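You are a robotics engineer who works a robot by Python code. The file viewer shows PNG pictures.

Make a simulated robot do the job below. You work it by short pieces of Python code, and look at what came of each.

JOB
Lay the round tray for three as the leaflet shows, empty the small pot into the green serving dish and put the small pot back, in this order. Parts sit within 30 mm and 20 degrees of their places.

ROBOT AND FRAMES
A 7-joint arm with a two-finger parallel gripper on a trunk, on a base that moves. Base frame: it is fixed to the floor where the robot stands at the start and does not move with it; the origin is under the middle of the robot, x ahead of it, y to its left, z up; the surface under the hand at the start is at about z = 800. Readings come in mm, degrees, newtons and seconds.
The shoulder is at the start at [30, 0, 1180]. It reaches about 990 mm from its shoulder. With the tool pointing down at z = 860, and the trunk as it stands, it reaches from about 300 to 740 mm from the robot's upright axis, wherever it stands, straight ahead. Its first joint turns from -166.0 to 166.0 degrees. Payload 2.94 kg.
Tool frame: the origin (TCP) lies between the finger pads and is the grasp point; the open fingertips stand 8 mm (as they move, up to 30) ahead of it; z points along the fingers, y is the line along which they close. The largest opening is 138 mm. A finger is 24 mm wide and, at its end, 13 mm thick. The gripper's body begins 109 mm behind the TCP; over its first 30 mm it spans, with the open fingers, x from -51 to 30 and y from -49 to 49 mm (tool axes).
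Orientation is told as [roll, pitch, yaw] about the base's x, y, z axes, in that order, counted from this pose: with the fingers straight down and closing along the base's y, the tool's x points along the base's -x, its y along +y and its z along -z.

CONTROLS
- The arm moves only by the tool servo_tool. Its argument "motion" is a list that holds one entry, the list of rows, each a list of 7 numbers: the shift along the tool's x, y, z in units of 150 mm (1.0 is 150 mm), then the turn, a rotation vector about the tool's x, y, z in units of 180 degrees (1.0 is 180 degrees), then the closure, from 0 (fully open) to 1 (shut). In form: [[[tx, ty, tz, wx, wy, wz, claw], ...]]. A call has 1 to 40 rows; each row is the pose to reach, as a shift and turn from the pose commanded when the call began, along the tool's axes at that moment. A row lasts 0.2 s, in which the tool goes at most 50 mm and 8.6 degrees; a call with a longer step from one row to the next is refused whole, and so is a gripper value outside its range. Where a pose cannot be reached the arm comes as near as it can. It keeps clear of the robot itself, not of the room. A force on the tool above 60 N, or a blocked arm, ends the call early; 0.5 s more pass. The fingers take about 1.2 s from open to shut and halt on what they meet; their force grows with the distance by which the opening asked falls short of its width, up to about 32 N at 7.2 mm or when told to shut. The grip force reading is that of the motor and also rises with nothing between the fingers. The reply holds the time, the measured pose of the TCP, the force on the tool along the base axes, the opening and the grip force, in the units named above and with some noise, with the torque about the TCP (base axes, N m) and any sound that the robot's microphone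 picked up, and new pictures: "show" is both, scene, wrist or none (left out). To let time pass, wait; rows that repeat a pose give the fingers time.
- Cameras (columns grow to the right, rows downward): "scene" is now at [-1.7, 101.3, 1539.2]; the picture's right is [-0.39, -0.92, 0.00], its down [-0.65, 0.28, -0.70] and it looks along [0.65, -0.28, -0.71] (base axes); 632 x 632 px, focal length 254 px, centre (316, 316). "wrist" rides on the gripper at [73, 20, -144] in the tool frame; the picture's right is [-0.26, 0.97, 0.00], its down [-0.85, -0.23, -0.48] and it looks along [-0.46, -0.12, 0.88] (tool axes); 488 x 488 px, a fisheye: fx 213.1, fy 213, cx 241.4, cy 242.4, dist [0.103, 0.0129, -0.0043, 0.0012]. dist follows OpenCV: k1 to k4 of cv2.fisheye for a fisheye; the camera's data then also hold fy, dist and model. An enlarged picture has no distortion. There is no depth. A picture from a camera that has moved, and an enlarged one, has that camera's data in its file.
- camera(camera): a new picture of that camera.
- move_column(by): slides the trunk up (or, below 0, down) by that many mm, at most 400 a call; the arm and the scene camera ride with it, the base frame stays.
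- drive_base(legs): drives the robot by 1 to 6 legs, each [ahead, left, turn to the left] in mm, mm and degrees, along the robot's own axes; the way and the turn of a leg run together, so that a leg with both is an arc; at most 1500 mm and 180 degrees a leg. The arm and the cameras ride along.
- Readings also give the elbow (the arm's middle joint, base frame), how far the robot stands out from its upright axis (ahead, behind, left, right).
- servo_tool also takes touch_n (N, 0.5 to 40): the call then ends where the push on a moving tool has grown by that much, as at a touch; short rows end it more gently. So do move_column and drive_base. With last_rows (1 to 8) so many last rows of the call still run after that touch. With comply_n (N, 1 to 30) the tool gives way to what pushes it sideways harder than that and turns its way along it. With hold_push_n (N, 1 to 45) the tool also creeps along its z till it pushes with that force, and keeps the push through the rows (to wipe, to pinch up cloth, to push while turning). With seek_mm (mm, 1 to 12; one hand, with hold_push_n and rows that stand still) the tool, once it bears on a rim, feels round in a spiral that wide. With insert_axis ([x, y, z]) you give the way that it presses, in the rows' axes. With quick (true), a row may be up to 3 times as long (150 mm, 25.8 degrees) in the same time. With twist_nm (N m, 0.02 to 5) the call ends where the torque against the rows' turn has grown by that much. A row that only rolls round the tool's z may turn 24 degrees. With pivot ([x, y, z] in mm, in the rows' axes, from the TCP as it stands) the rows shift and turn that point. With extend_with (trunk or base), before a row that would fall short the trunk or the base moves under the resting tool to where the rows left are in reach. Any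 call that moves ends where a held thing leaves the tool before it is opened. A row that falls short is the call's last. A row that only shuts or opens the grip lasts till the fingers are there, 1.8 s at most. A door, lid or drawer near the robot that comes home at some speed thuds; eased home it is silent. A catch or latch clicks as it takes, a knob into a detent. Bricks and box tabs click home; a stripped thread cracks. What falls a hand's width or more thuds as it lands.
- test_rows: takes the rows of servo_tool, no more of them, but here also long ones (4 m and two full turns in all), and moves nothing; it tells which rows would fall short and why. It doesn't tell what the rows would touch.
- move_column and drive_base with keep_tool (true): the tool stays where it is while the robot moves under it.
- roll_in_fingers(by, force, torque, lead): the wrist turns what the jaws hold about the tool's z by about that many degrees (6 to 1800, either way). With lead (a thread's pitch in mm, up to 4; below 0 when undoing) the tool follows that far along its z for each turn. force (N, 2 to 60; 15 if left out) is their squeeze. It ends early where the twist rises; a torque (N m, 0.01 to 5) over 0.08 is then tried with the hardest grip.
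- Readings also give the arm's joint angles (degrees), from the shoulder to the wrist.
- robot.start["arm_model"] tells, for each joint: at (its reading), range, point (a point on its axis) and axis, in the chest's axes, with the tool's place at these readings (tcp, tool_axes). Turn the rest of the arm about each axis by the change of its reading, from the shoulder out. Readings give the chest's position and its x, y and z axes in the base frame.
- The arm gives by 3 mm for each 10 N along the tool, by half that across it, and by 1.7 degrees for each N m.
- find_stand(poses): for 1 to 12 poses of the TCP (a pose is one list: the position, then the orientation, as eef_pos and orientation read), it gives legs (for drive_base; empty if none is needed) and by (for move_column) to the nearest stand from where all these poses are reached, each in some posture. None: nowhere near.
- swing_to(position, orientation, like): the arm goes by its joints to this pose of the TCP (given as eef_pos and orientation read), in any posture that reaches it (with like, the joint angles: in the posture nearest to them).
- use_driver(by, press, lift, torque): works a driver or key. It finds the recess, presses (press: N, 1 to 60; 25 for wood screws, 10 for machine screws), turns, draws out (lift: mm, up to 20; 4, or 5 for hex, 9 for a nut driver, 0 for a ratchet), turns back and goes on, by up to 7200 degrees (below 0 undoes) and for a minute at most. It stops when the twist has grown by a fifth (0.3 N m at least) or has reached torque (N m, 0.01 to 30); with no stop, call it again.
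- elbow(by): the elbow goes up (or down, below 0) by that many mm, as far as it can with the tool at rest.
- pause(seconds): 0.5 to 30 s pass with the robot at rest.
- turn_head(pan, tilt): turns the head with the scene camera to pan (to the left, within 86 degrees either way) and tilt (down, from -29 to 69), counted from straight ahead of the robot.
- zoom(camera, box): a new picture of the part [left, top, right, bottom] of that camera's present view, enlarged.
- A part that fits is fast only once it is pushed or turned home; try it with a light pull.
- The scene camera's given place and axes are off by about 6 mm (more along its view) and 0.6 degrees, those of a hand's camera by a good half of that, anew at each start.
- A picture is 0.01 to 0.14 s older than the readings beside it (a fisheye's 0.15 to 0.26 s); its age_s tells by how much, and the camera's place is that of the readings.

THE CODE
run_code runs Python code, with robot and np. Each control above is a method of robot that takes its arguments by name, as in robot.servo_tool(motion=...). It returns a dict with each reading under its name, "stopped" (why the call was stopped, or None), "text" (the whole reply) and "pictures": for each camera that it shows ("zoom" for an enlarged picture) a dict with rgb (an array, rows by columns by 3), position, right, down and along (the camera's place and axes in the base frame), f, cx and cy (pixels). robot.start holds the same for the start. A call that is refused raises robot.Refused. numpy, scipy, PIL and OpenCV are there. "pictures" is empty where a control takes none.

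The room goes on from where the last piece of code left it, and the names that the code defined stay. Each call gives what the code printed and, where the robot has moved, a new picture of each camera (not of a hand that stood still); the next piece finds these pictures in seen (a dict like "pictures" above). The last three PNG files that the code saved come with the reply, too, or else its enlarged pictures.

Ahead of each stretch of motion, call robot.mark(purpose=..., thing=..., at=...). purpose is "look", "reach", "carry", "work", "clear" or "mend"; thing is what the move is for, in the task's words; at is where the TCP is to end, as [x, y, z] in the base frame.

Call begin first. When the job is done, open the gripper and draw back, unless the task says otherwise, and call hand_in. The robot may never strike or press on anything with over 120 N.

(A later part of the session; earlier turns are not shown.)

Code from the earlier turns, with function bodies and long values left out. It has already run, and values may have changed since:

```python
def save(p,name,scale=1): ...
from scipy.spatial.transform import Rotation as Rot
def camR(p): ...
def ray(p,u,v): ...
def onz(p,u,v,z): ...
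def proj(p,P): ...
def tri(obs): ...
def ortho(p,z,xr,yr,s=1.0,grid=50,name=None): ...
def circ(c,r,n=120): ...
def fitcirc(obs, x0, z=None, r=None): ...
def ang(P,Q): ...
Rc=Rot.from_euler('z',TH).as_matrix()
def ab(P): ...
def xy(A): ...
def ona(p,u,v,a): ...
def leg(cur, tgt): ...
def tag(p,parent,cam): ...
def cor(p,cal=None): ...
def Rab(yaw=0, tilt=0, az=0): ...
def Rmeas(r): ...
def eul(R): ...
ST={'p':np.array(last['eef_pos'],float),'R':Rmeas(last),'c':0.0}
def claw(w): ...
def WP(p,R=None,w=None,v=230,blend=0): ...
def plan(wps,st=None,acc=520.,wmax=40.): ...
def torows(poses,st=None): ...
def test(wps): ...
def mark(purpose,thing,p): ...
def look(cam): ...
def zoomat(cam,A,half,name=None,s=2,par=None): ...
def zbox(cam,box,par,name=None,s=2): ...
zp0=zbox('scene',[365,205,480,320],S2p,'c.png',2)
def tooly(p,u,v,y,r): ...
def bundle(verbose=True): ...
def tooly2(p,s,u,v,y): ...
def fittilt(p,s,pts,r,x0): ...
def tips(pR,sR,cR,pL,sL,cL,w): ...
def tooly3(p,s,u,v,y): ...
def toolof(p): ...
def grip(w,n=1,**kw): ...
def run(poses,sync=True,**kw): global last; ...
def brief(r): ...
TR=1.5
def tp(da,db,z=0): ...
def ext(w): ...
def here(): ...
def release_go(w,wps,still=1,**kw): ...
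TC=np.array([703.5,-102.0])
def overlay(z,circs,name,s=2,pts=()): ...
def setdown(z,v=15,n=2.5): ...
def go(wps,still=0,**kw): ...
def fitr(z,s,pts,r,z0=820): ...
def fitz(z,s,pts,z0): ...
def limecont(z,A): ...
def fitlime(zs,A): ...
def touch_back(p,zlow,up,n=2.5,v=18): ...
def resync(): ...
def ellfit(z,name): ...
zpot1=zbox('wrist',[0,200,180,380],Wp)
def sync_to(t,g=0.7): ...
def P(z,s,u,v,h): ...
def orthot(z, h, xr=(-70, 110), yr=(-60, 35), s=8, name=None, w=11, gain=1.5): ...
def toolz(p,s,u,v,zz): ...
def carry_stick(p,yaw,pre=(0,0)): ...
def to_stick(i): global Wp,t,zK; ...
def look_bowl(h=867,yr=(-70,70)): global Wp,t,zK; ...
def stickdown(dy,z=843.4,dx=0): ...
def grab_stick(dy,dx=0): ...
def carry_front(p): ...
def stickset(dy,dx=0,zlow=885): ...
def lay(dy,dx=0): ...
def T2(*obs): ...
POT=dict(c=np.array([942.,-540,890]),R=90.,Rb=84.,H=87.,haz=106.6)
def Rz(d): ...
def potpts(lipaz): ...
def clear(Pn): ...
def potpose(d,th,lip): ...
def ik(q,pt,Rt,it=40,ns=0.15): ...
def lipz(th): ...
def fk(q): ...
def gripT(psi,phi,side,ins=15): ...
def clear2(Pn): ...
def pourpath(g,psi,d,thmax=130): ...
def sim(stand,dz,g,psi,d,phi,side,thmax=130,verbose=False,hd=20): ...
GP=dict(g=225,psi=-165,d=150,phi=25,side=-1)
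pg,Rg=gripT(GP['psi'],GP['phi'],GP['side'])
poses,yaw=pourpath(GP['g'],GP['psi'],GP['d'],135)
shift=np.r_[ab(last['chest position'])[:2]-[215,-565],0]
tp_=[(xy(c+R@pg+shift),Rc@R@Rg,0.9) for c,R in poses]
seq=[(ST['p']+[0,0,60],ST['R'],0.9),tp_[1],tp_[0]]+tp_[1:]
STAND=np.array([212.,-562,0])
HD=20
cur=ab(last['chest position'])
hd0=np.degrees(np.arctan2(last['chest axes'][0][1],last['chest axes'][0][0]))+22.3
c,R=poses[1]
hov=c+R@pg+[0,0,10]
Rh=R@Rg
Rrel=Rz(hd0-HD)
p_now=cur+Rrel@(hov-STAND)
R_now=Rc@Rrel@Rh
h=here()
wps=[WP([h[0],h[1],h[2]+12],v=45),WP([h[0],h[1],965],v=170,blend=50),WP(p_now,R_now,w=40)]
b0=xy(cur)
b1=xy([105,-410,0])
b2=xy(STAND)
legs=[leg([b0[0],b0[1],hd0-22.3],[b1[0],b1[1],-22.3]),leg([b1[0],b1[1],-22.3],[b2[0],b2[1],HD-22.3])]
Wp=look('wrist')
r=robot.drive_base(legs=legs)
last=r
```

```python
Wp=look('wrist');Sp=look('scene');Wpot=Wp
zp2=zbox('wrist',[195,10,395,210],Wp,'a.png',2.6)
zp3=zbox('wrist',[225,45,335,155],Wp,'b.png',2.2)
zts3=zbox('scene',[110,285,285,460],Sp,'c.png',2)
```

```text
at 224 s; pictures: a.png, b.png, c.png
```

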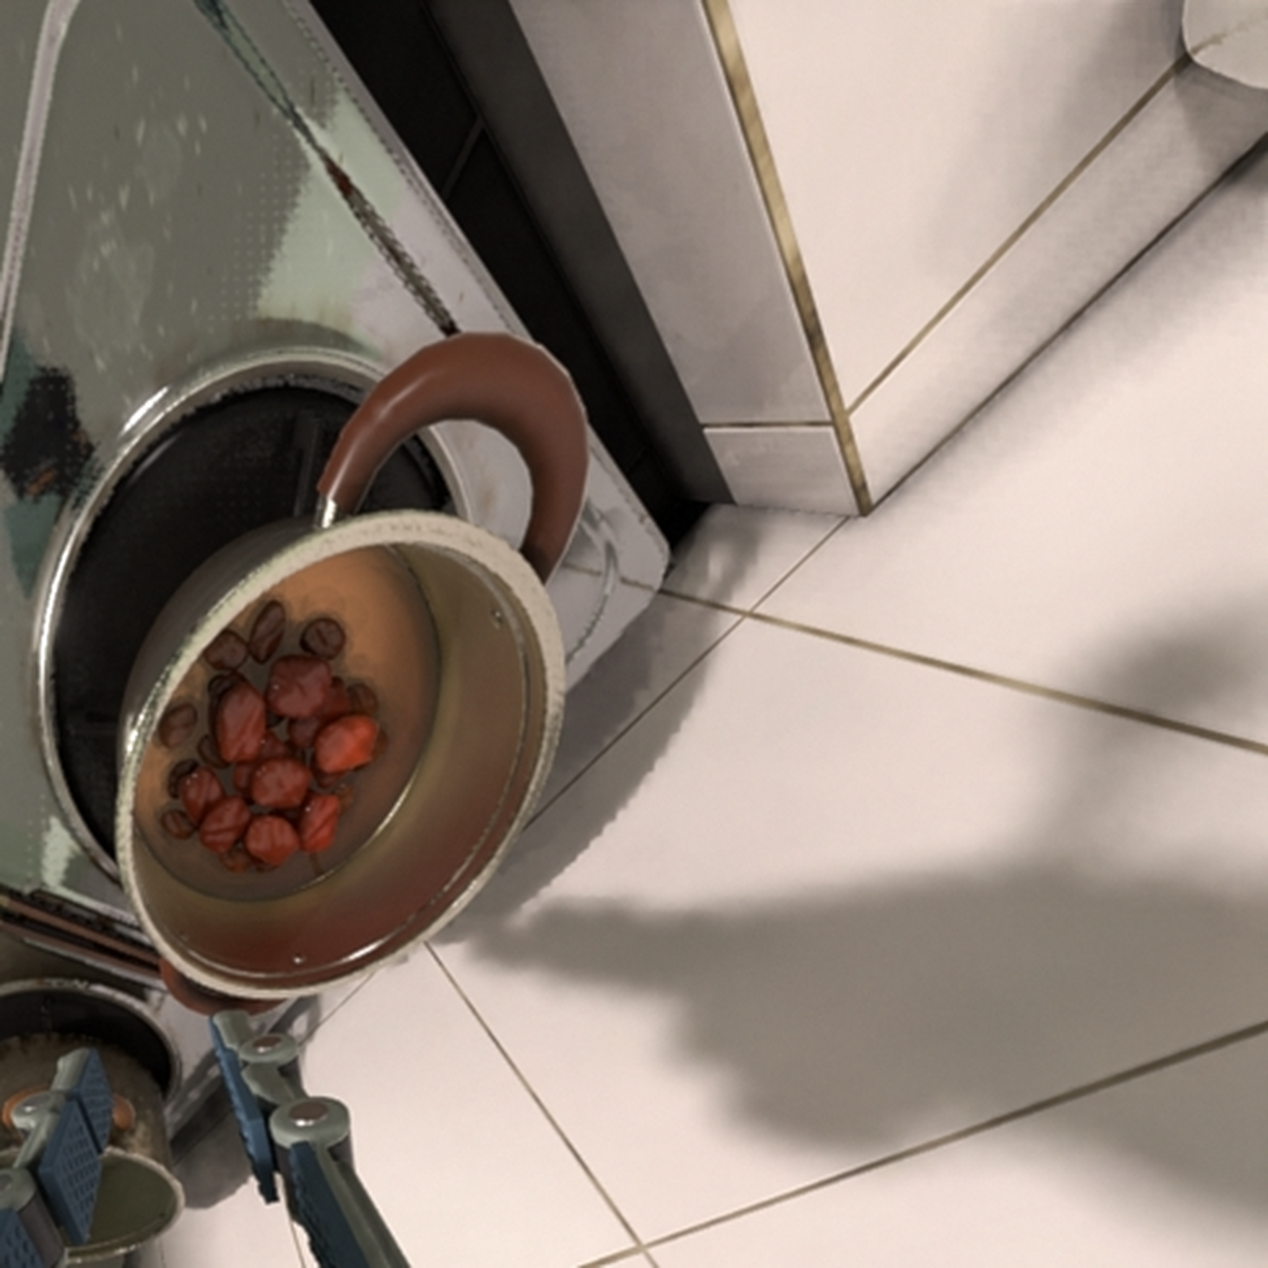

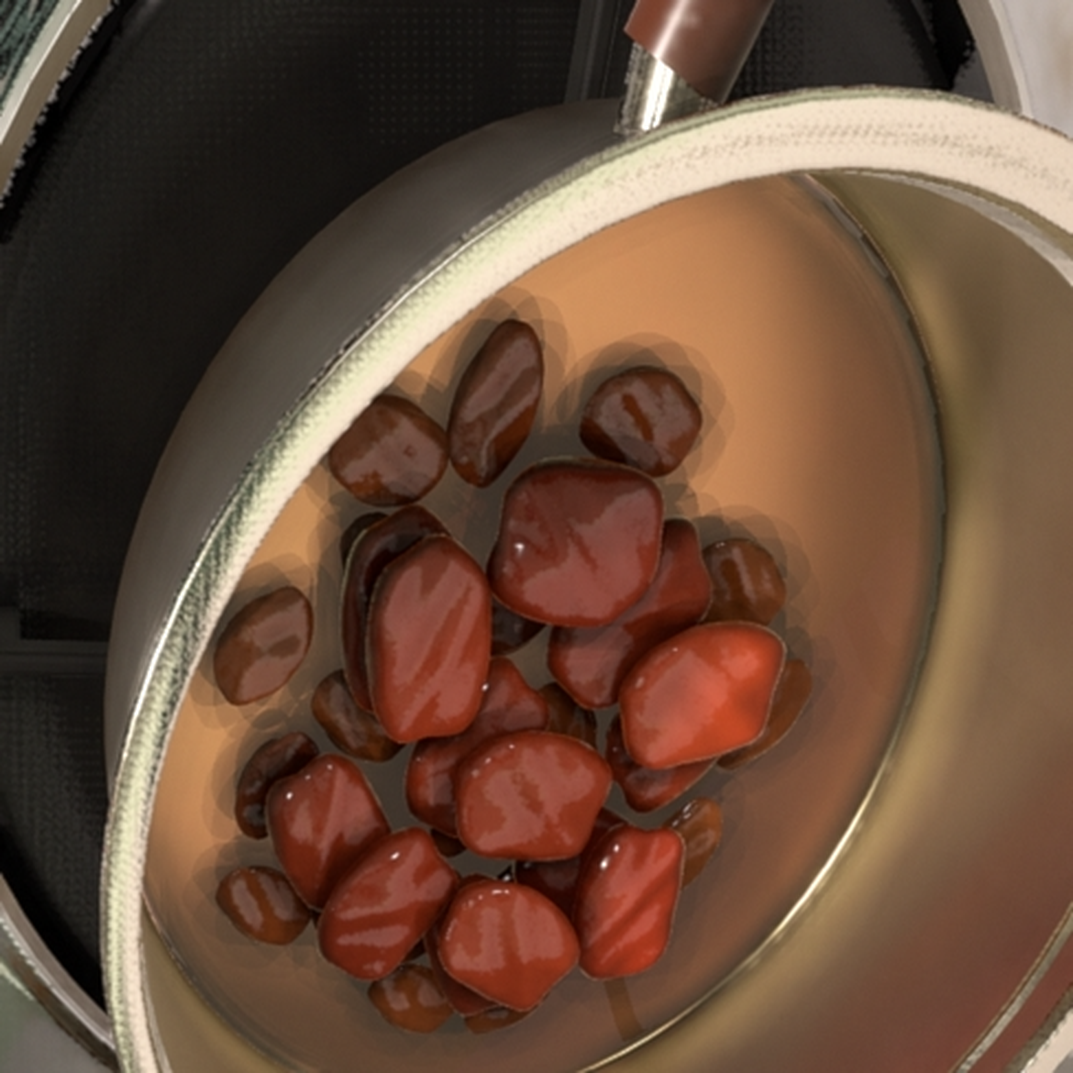

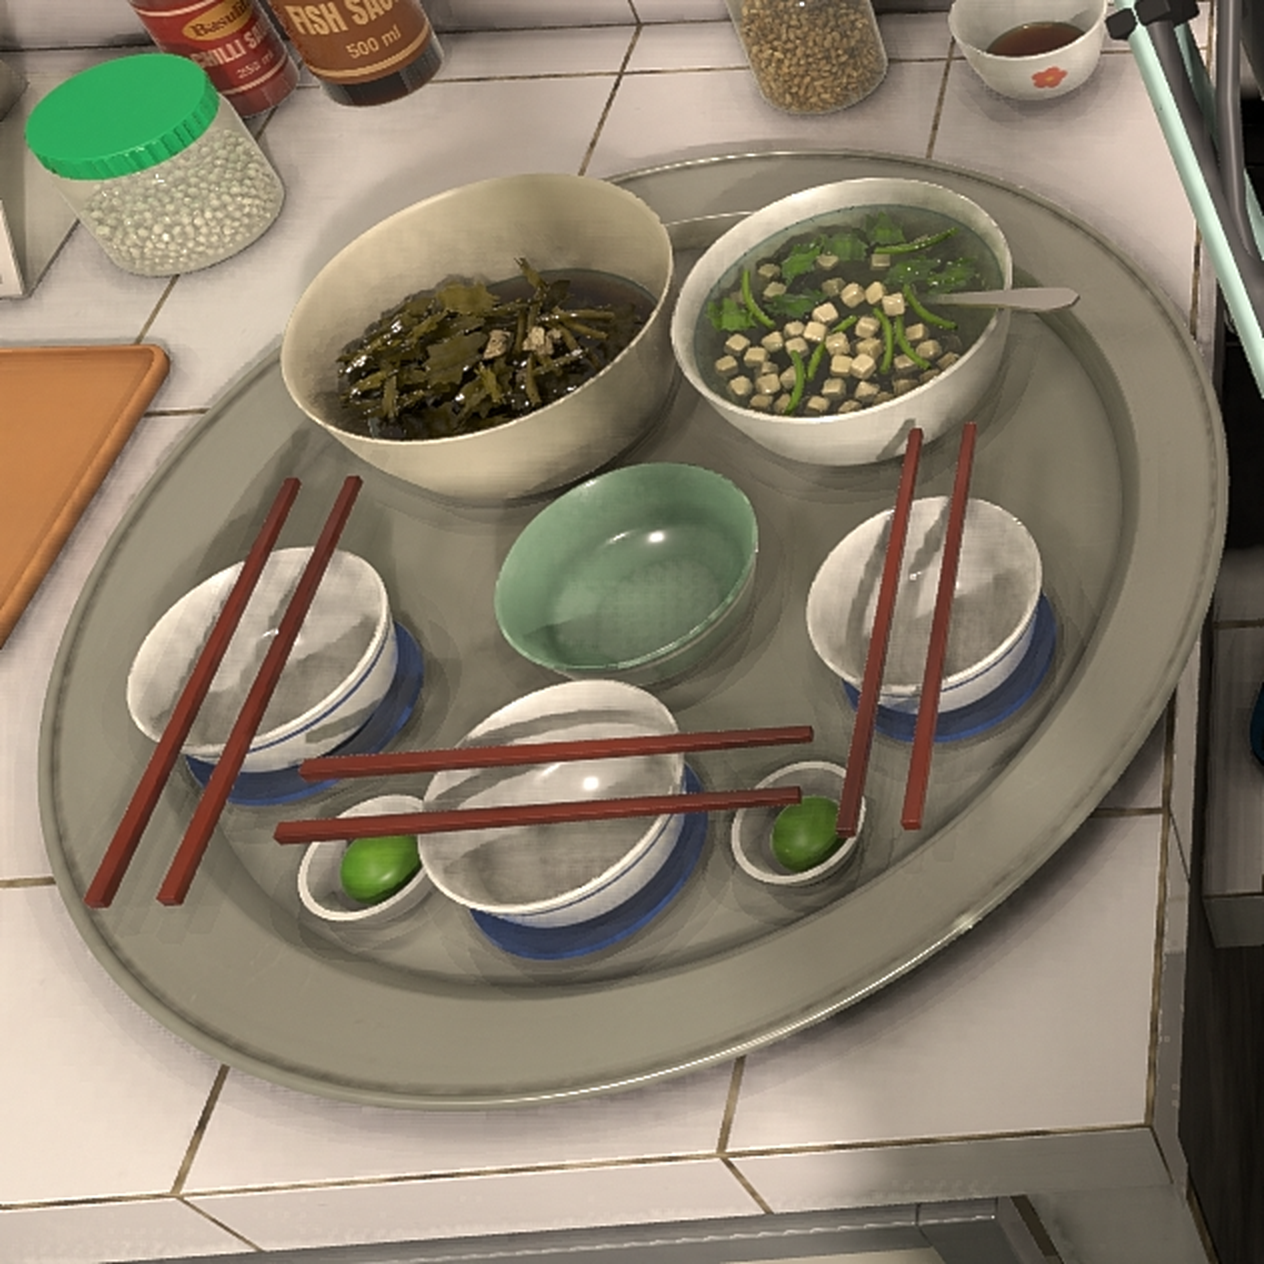

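```python
ro=[(116,830),(567,690),(410,509),(270,1000),(200,645),(440,935)];ri=[(134,830),(548,700),(400,543),(265,980),(430,922)]
f,e=fitcirc([(cor(zp0),2,[(199,440),(610,485),(360,356),(450,565)]),(cor(zpot1),2.4,[(411,470),(315,520),(200,320)]),(cor(zp2),2.6,ro)],np.r_[xy([940,-540,890]),90]);print('rim',ab(f[:3]),f[3],e)
for z in (885,890,895): print(z,fitz(zp2,2.6,ro,z),fitz(zp2,2.6,ri,z))
for z in (803,808,813,818): print('floor',fitz(zp2,2.6,[(441,660),(405,805),(320,880),(240,902),(385,547)],z))
print('rivets',T2((zp0,2,433,417),(zpot1,2.4,142,404),(zp2,2.6,297,959)))
print('handle',[P(zp2,2.6,u,v,873) for u,v in ((326,515),(540,572),(480,333),(545,345),(588,440),(480,418))])
print('G',fitz(zts3,2,[(495,595),(759,540),(670,463),(580,675)],848.5),'bowls',fitz(zts3,2,[(127,680),(393,615),(310,546),(195,762)],861.7),fitz(zts3,2,[(806,615),(1042,580),(950,496),(890,700)],861.7))
for nm,a,b in (('L out',(293,481),(97,897)),('L in',(353,479),(170,895)),('F back',(303,766),(811,730)),('F front',(277,829),(800,791)),('R in',(917,431),(846,830)),('R out',(971,426),(912,822))):
    A=P(zts3,2,*a,867.5);B=P(zts3,2,*b,867.5);m=(A+B)/2;print(nm,m[:2],(Rz(-TR)@np.r_[m[:2]-TC,0])[:2].round(1),np.degrees(np.arctan2(A[1]-B[1],A[0]-B[0])).round(1))
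print(ab(toolof(Wp)[0]),here())
```

```text
rim [ 941.72768304 -539.18113932  891.6       ] 90.4 1.53
885 [ 945.8 -540.1  885.    93. ] [ 942.2 -536.7  885.    84.1]
890 [ 942.6 -539.2  890.    90.9] [ 939.1 -535.8  890.    82.3]
895 [ 939.4 -538.2  895.    88.8] [ 936.  -534.9  895.    80.4]
floor [ 943.8 -538.1  803.    81.6]
floor [ 941.5 -537.5  808.    80.2]
floor [ 939.1 -536.8  813.    78.9]
floor [ 936.8 -536.1  818.    77.5]
rivets (array([ 991.7, -602. ,  869.6]), array([2.2, 0.6, 2.2]))
handle [array([ 879.1, -471.6,  873. ]), array([ 953.6, -443.6,  873. ]), array([ 892.3, -427.5,  873. ]), array([ 909.8, -419.2,  873. ]), array([ 938.1, -420.9,  873. ]), array([ 905.2, -435.6,  873. ])]
G [ 667.8 -101.9  848.5   56.1] bowls [625.   34.7 861.7  51.7] [ 634.7 -240.4  861.7   50.8]
L out [612.15  50.3 ] [-87.3 154.6] 0.6
L in [611.35  23.45] [-88.8 127.8] 0.7
F back [ 566.7 -106.7] [-136.9   -1.1] 90.9
F front [ 540.  -107.2] [-163.6   -0.9] 90.9
R in [ 622.  -226.6] [ -84.7 -122.4] 0.7
R out [ 623.55 -251.35] [ -83.8 -147.2] 0.8
[ 874.83675564 -600.12297801 1011.11320045] [ 875.38180787 -599.57323193 1008.9       ]
at 224 s; pictures: none, as the robot has not moved
```

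```python
POT['c']=np.array([941.5,-539,891]);POT['haz']=109
print([ (P(zp2,2.6,u,v,828)-POT['c']).round().tolist() for u,v in ((222,825),(200,790),(268,840),(240,720),(300,685),(345,742))])
def gripT(psi,phi,side,ins=18,al=0,r=84.):
    er=Rz(psi)@[1,0,0.];et=np.sign(psi)*(Rz(psi)@[0,1,0.])
    z=-np.sin(np.radians(phi))*et-np.cos(np.radians(phi))*np.array([0,0,1.]);y=side*er;x=np.cross(y,z)
    Ra=Rot.from_rotvec(np.radians(al)*np.cross([0,0,-1.],-er)).as_matrix()   # fingertips lean to the pot's middle
    return r*er+np.array([0,0,-ins*np.cos(np.radians(phi))]),Ra@np.c_[x,y,z]
L0=225+165-360
pg,Rg=gripT(-165,25,-1,18,4,83.5)
gpos=POT['c']+Rz(L0)@pg;gR=Rc@Rz(L0)@Rg;print(gpos,eul(gR),ab(gR[:,2]))
ST['p']=xy((ab(toolof(Wp)[0])+here())/2)
pre=gpos+[0,0,62]
mark('reach','small pot',gpos)
r=go([WP(pre,gR,w=40,v=130)],still=2)
Wp=look('wrist');zp4=zbox('wrist',[170,40,430,300],Wp);overlay(zp4,[np.r_[POT['c'],90.5],np.r_[POT['c'],81.5]],'a.png',2.4);t=ab(toolof(Wp)[0]);print(t)
```

```text
[[-17.0, -35.0, -63.0], [-37.0, -26.0, -63.0], [10.0, -29.0, -63.0], [-37.0, 7.0, -63.0], [-21.0, 30.0, -63.0], [14.0, 24.0, -63.0]]
[ 882.45658377 -598.04341623  874.68645983] [  4.41195505 -24.93493482 -69.16305895] [ 0.34354012 -0.25413236 -0.90410007]
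t 225.7 ab [ 883.5 -596.9  935.8] ori [  4.4 -24.6 -47.2] F [0.1, -0.3, -0.3] T [-0.03, -0.01, 0.01] w 39.9 g 0.1 q [-6, 52, -35, 89, 23, 27, 34] stop None
   > mean force: [0.3, 0.04, -0.11]
   dev [ 1.   1.1 -0.9] [ 0.3  0.1 -0.3]
[ 882.89069154 -598.26156791  935.54844237]
at 226 s; pictures: scene, wrist, a.png
```

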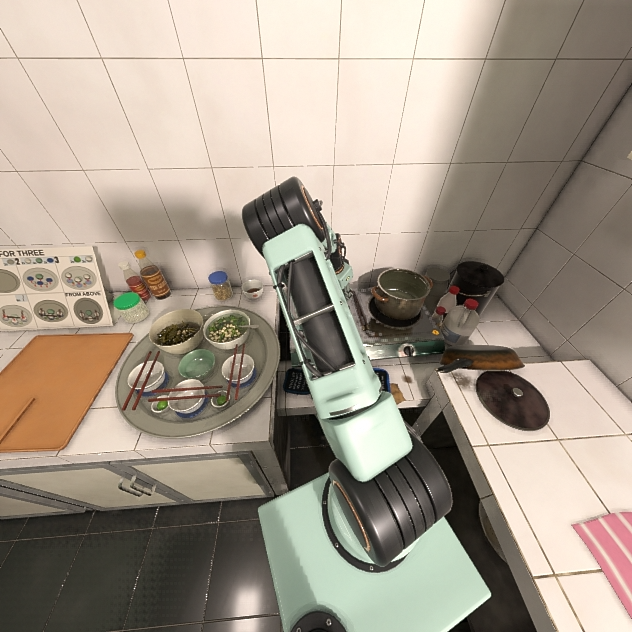

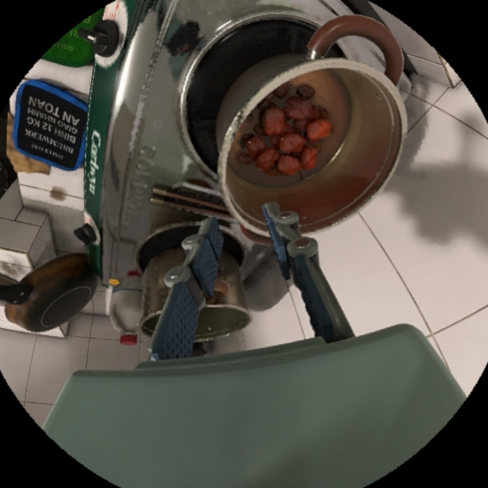

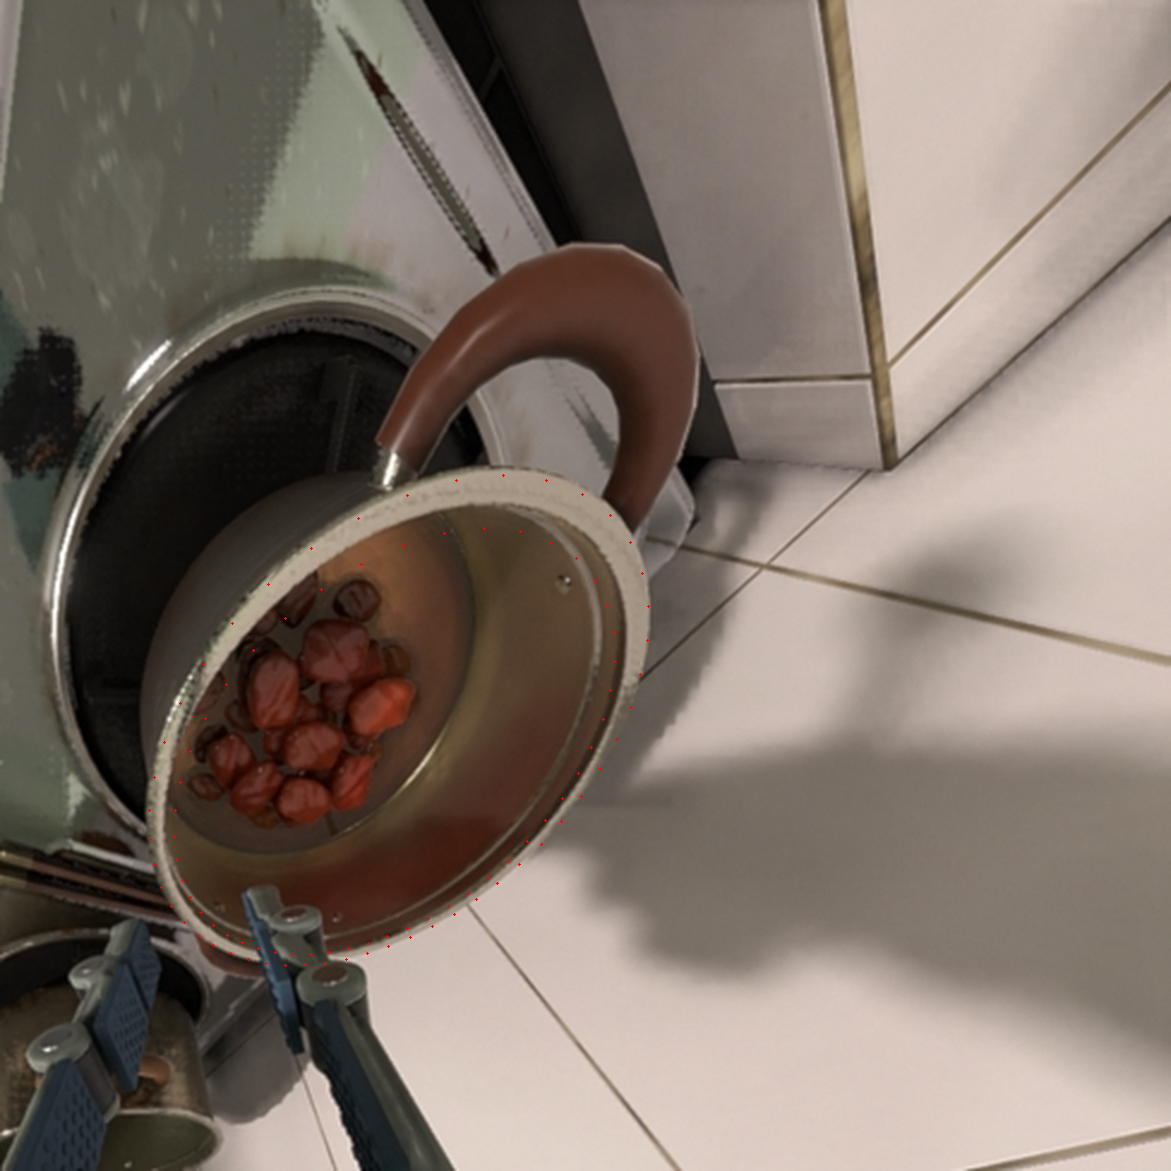

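```python
r=go([WP(gpos,gR,v=80)],still=2)
Wp=look('wrist');zp5=zbox('wrist',[170,60,440,330],Wp);Wref=Wp;overlay(zp5,[np.r_[POT['c'],90.5]],'a.png',2.4)
r=grip(0)
Wp=look('wrist');zp6=zbox('wrist',[170,60,440,330],Wp);overlay(zp6,[np.r_[POT['c'],90.5]],'b.png',2.4)
```

```text
t 227.2 ab [ 883.8 -598.9  872.8] ori [  4.5 -25.1 -46.9] F [0.0, 0.4, -0.4] T [0.0, -0.02, 0.02] w 39.9 g 0.0 q [-3, 58, -31, 88, 24, 21, 33] stop None
   > mean force: [-0.03, -0.28, -0.22]
   dev [ 1.3 -0.9 -1.9] [-0.1 -0.1  0. ]
t 228.7 ab [ 885.  -599.3  872.5] ori [  3.6 -24.9 -46.4] F [0.4, -0.6, 1.2] T [-0.12, 0.38, 0.0] w 5.0 g 31.2 q [-3, 58, -32, 87, 24, 22, 34] stop None
   > mean force: [-0.63, -0.06, 0.03]
   dev [ 2.  -0.9 -1.4] [-0.2  0.8  0.1]
at 229 s; pictures: scene, wrist, a.png, b.png
```

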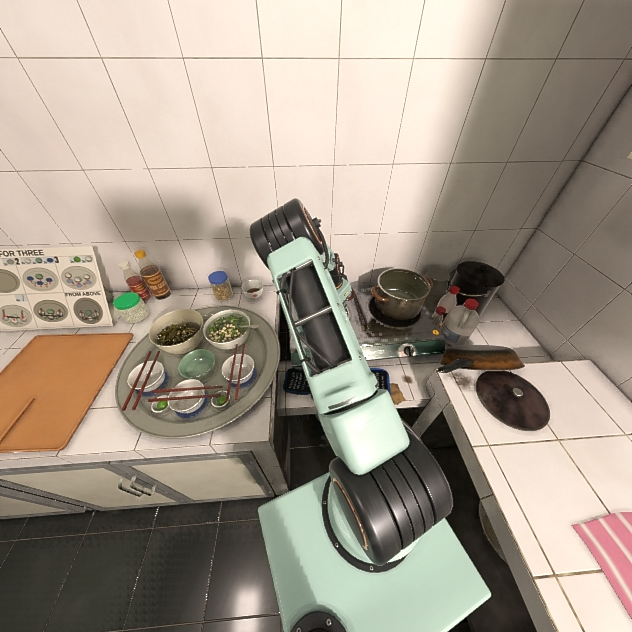

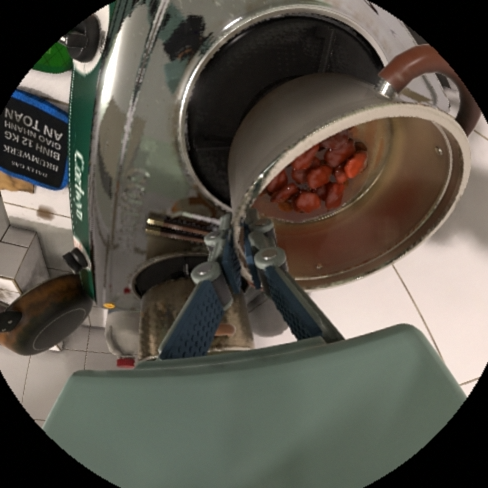

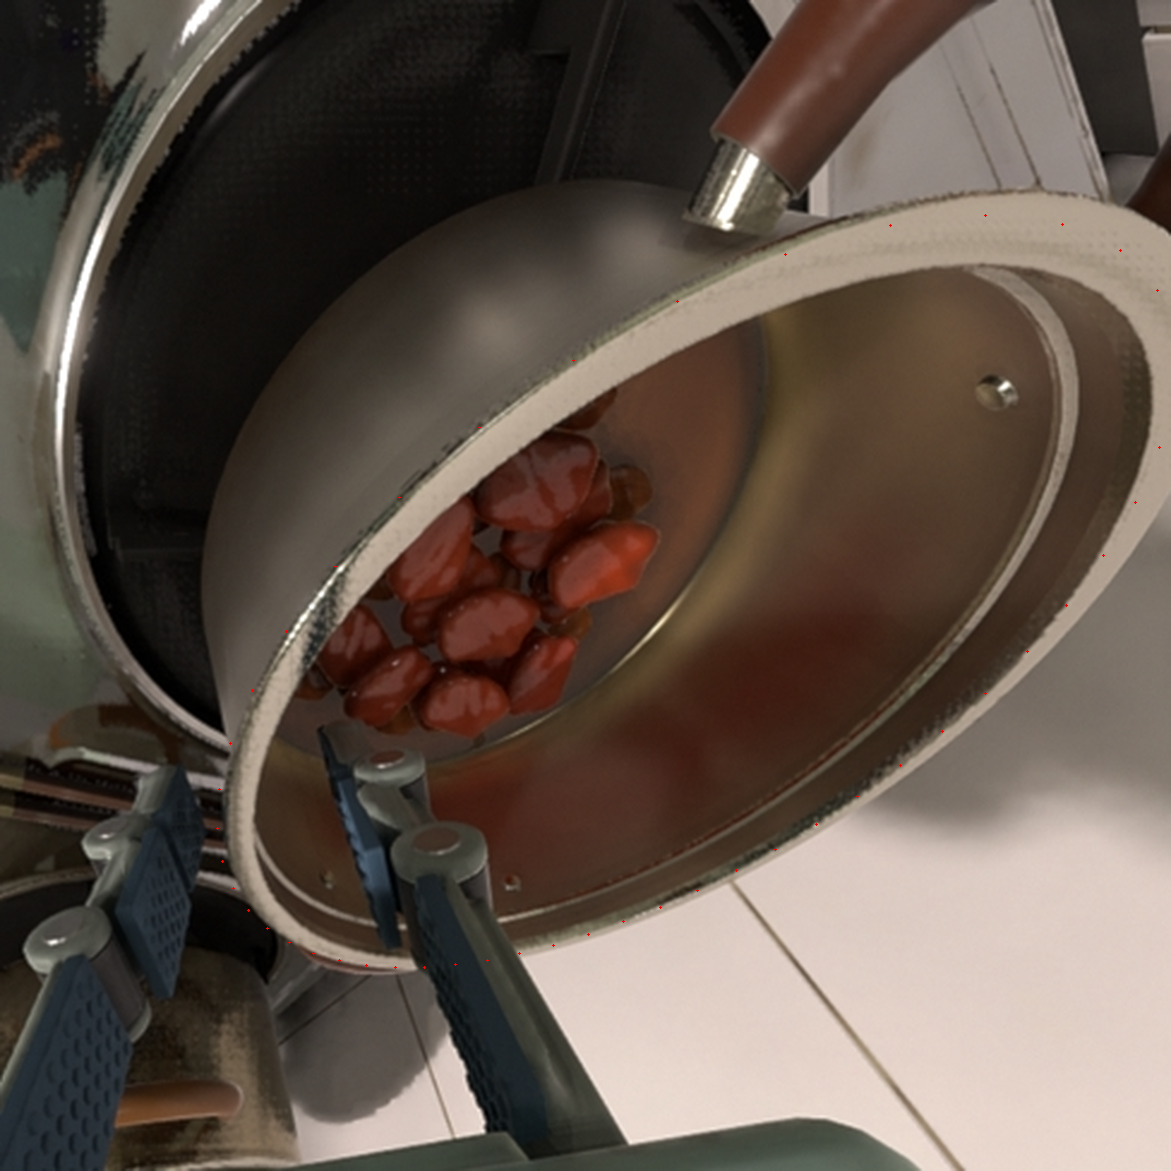

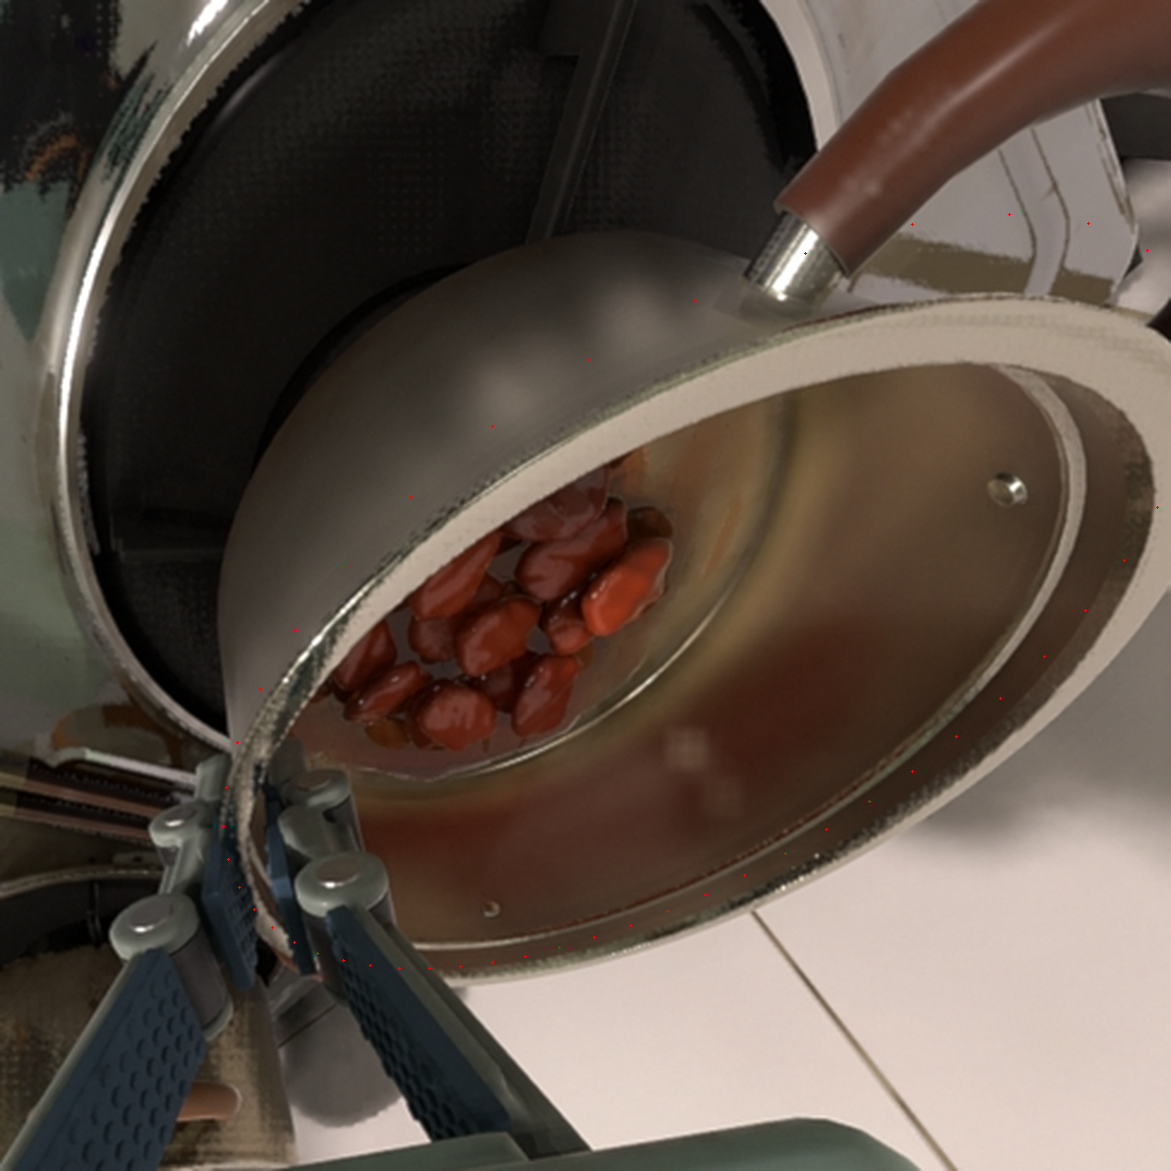

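```python
import inspect
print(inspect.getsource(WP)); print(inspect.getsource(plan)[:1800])
p6=[(1010,292),(780,330),(500,473),(350,610),(232,800),(480,982),(755,908),(960,785),(1120,640)]
p5=[(1020,190),(780,240),(570,360),(335,570),(226,810),(400,974),(735,880),(940,730)]
print(fittilt(zp5,2.4,p5,90.5,np.r_[xy(POT['c']),0,0]))
print(fittilt(zp6,2.4,p6,90.5,np.r_[xy(POT['c']),0,0]))
W=look('wrist'); save(W,'w.png',2)
S=look('scene')
zs=zoomat('scene',POT['c'],55,'zs.png',1.5,S)
zw=zbox('wrist',[170,60,440,330],W,'zw.png',2.4)
```

```text
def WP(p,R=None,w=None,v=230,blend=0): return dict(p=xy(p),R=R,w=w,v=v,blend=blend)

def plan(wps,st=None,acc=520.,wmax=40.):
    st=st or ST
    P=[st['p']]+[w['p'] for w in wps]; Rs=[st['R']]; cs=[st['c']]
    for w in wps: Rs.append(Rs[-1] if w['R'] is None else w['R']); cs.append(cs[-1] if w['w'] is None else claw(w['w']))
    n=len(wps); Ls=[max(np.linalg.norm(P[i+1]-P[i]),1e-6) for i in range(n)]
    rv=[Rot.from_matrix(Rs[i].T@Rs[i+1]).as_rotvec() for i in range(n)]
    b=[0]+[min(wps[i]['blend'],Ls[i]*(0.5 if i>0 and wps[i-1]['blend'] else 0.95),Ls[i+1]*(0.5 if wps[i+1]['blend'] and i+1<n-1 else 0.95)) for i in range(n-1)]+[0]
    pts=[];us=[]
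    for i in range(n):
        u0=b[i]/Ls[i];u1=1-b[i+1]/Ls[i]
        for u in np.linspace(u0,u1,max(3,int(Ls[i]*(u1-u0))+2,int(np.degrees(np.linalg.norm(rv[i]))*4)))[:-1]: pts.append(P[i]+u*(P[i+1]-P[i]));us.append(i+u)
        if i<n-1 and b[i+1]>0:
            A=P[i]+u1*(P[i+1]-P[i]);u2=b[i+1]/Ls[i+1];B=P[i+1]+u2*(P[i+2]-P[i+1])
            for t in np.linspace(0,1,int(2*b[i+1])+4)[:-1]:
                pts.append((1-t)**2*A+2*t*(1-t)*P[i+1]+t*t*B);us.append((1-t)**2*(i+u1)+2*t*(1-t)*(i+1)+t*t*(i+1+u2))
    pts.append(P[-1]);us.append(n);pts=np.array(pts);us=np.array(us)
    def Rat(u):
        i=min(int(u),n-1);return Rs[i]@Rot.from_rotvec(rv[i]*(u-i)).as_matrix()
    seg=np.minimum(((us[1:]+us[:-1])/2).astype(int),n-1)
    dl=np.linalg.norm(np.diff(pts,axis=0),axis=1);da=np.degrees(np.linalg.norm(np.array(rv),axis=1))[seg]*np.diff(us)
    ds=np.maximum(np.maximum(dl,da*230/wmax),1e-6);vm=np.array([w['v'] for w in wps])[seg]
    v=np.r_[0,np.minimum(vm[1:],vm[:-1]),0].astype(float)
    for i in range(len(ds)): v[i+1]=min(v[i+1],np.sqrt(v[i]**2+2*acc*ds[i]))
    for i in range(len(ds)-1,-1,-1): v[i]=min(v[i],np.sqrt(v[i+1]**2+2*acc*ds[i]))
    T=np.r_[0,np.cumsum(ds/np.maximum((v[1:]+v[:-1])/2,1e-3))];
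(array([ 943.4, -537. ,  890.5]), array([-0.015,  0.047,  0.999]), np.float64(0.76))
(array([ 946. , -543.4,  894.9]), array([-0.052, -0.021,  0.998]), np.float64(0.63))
at 233 s; pictures: w.png, zs.png, zw.png
```

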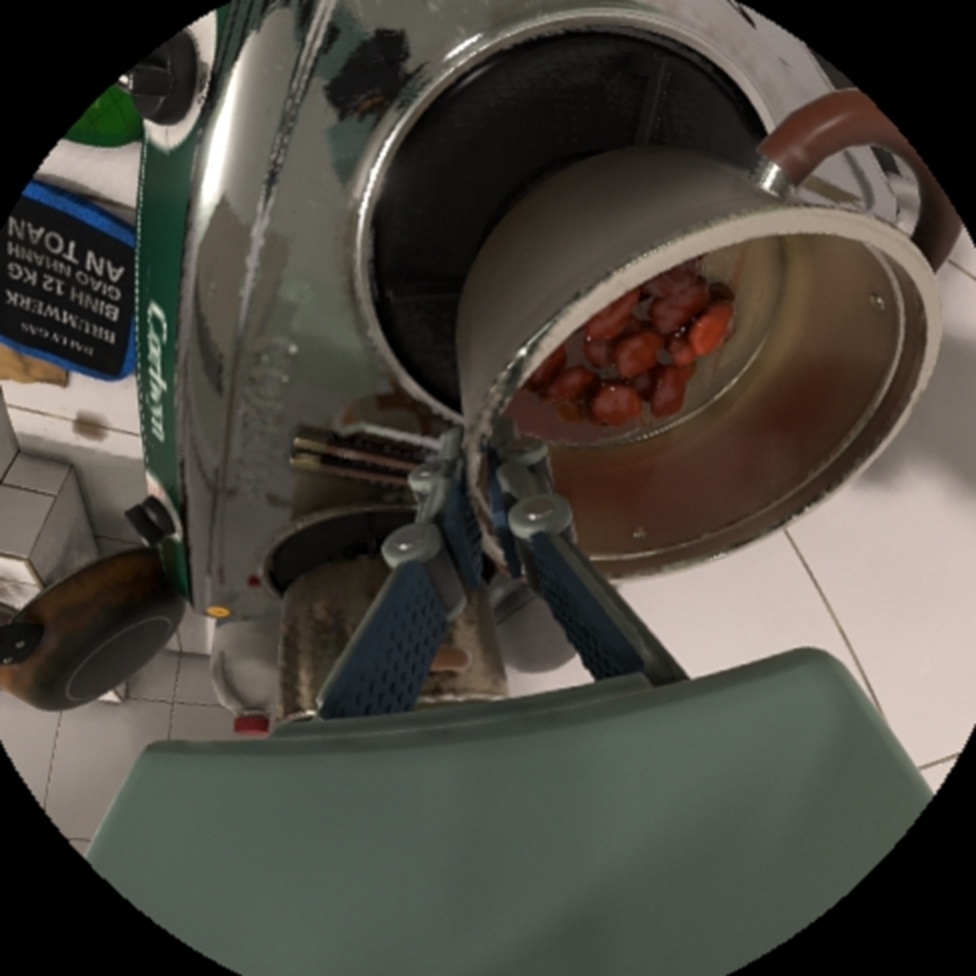

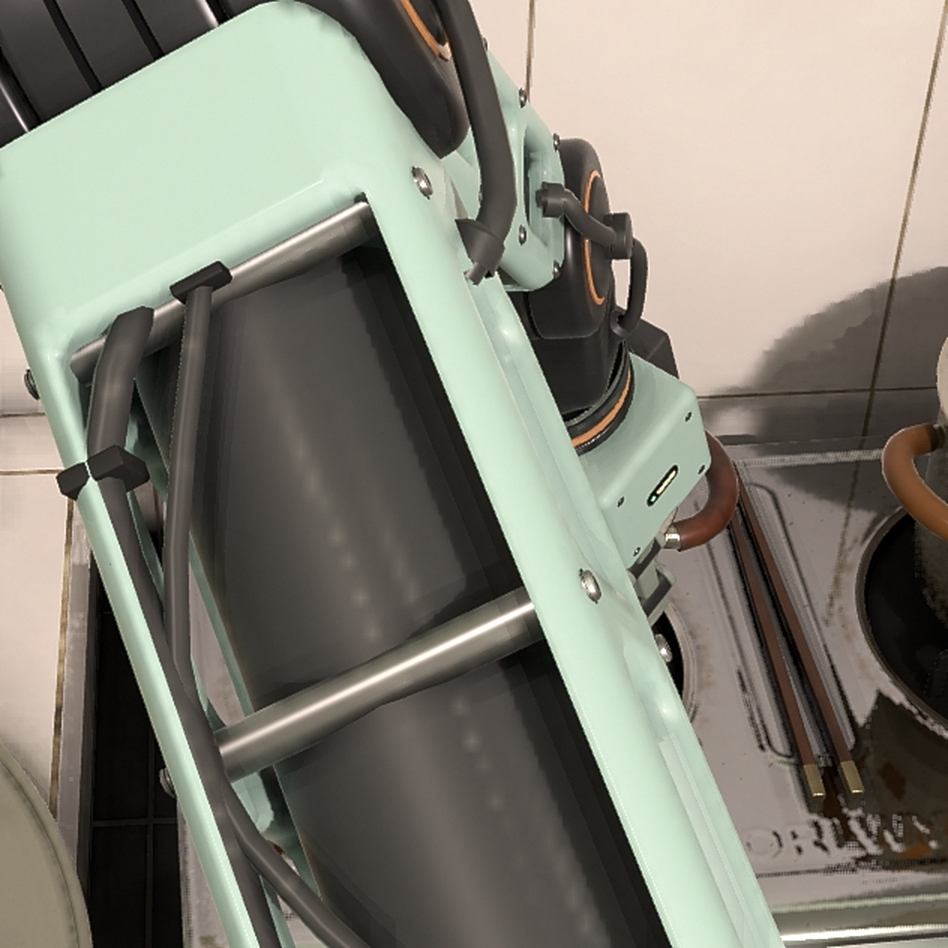

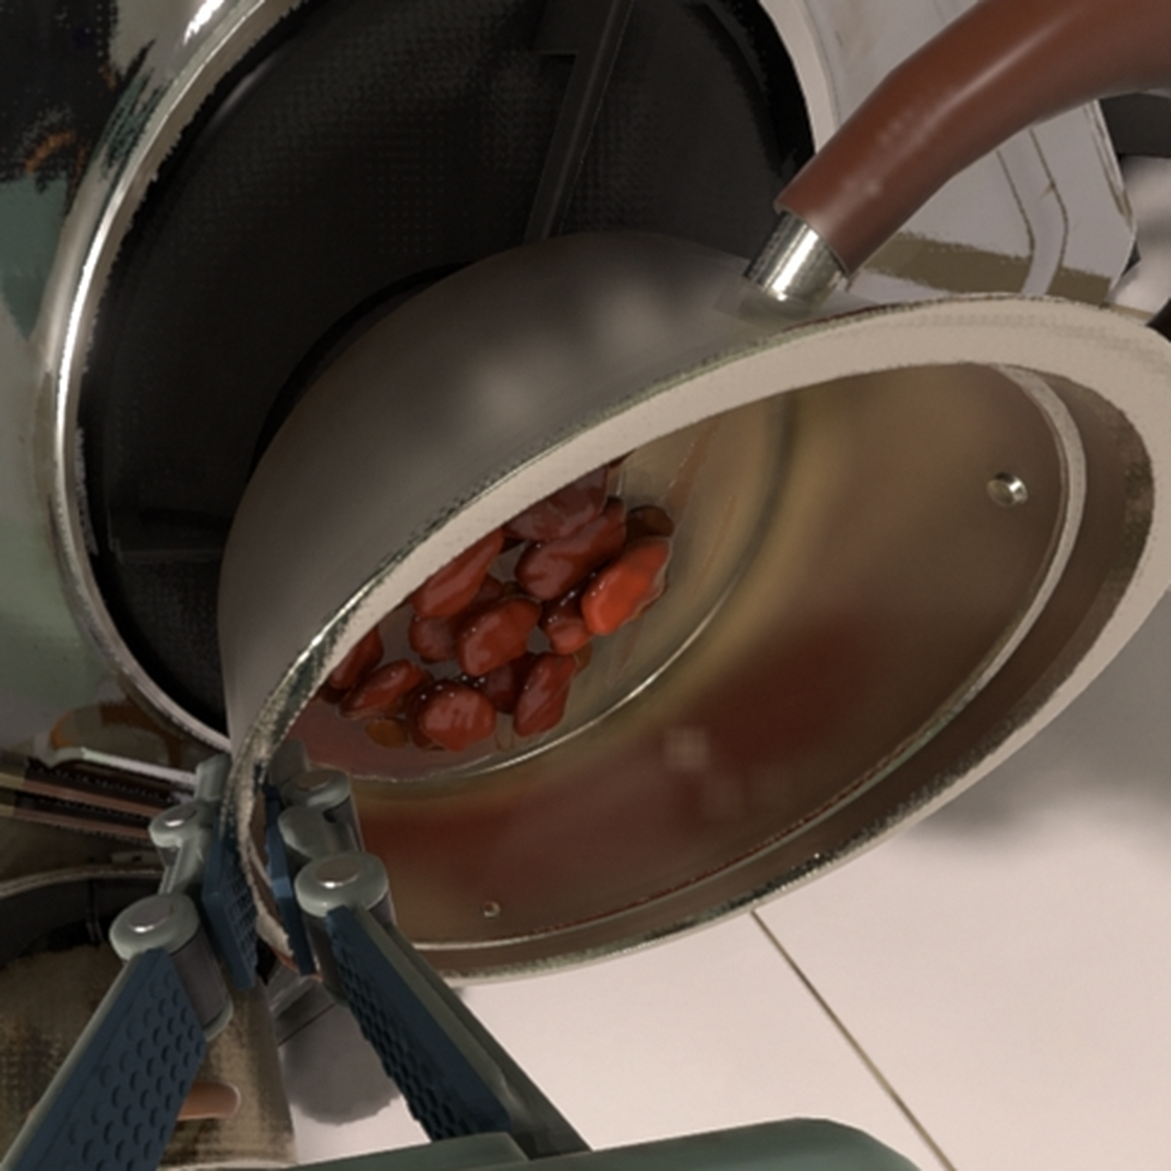

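```python
h=here(); mark('carry','small pot',[h[0],h[1],h[2]+45])
r=go([WP([h[0],h[1],h[2]+45],v=60)],still=3)
W=look('wrist'); save(W,'w.png',2)
zp7=zbox('wrist',[170,60,440,330],W,'zw.png',2.4)
```

```text
t 234.6 ab [ 883.2 -598.1  919.4] ori [  4.4 -25.  -46.6] F [-0.6, 0.3, -5.8] T [-0.17, 0.41, 0.02] w 5.0 g 30.8 q [-5, 53, -34, 89, 23, 25, 33] stop None
   > mean force: [-0.22, 0.12, -5.48]
at 235 s; pictures: scene, wrist, w.png, zw.png
```

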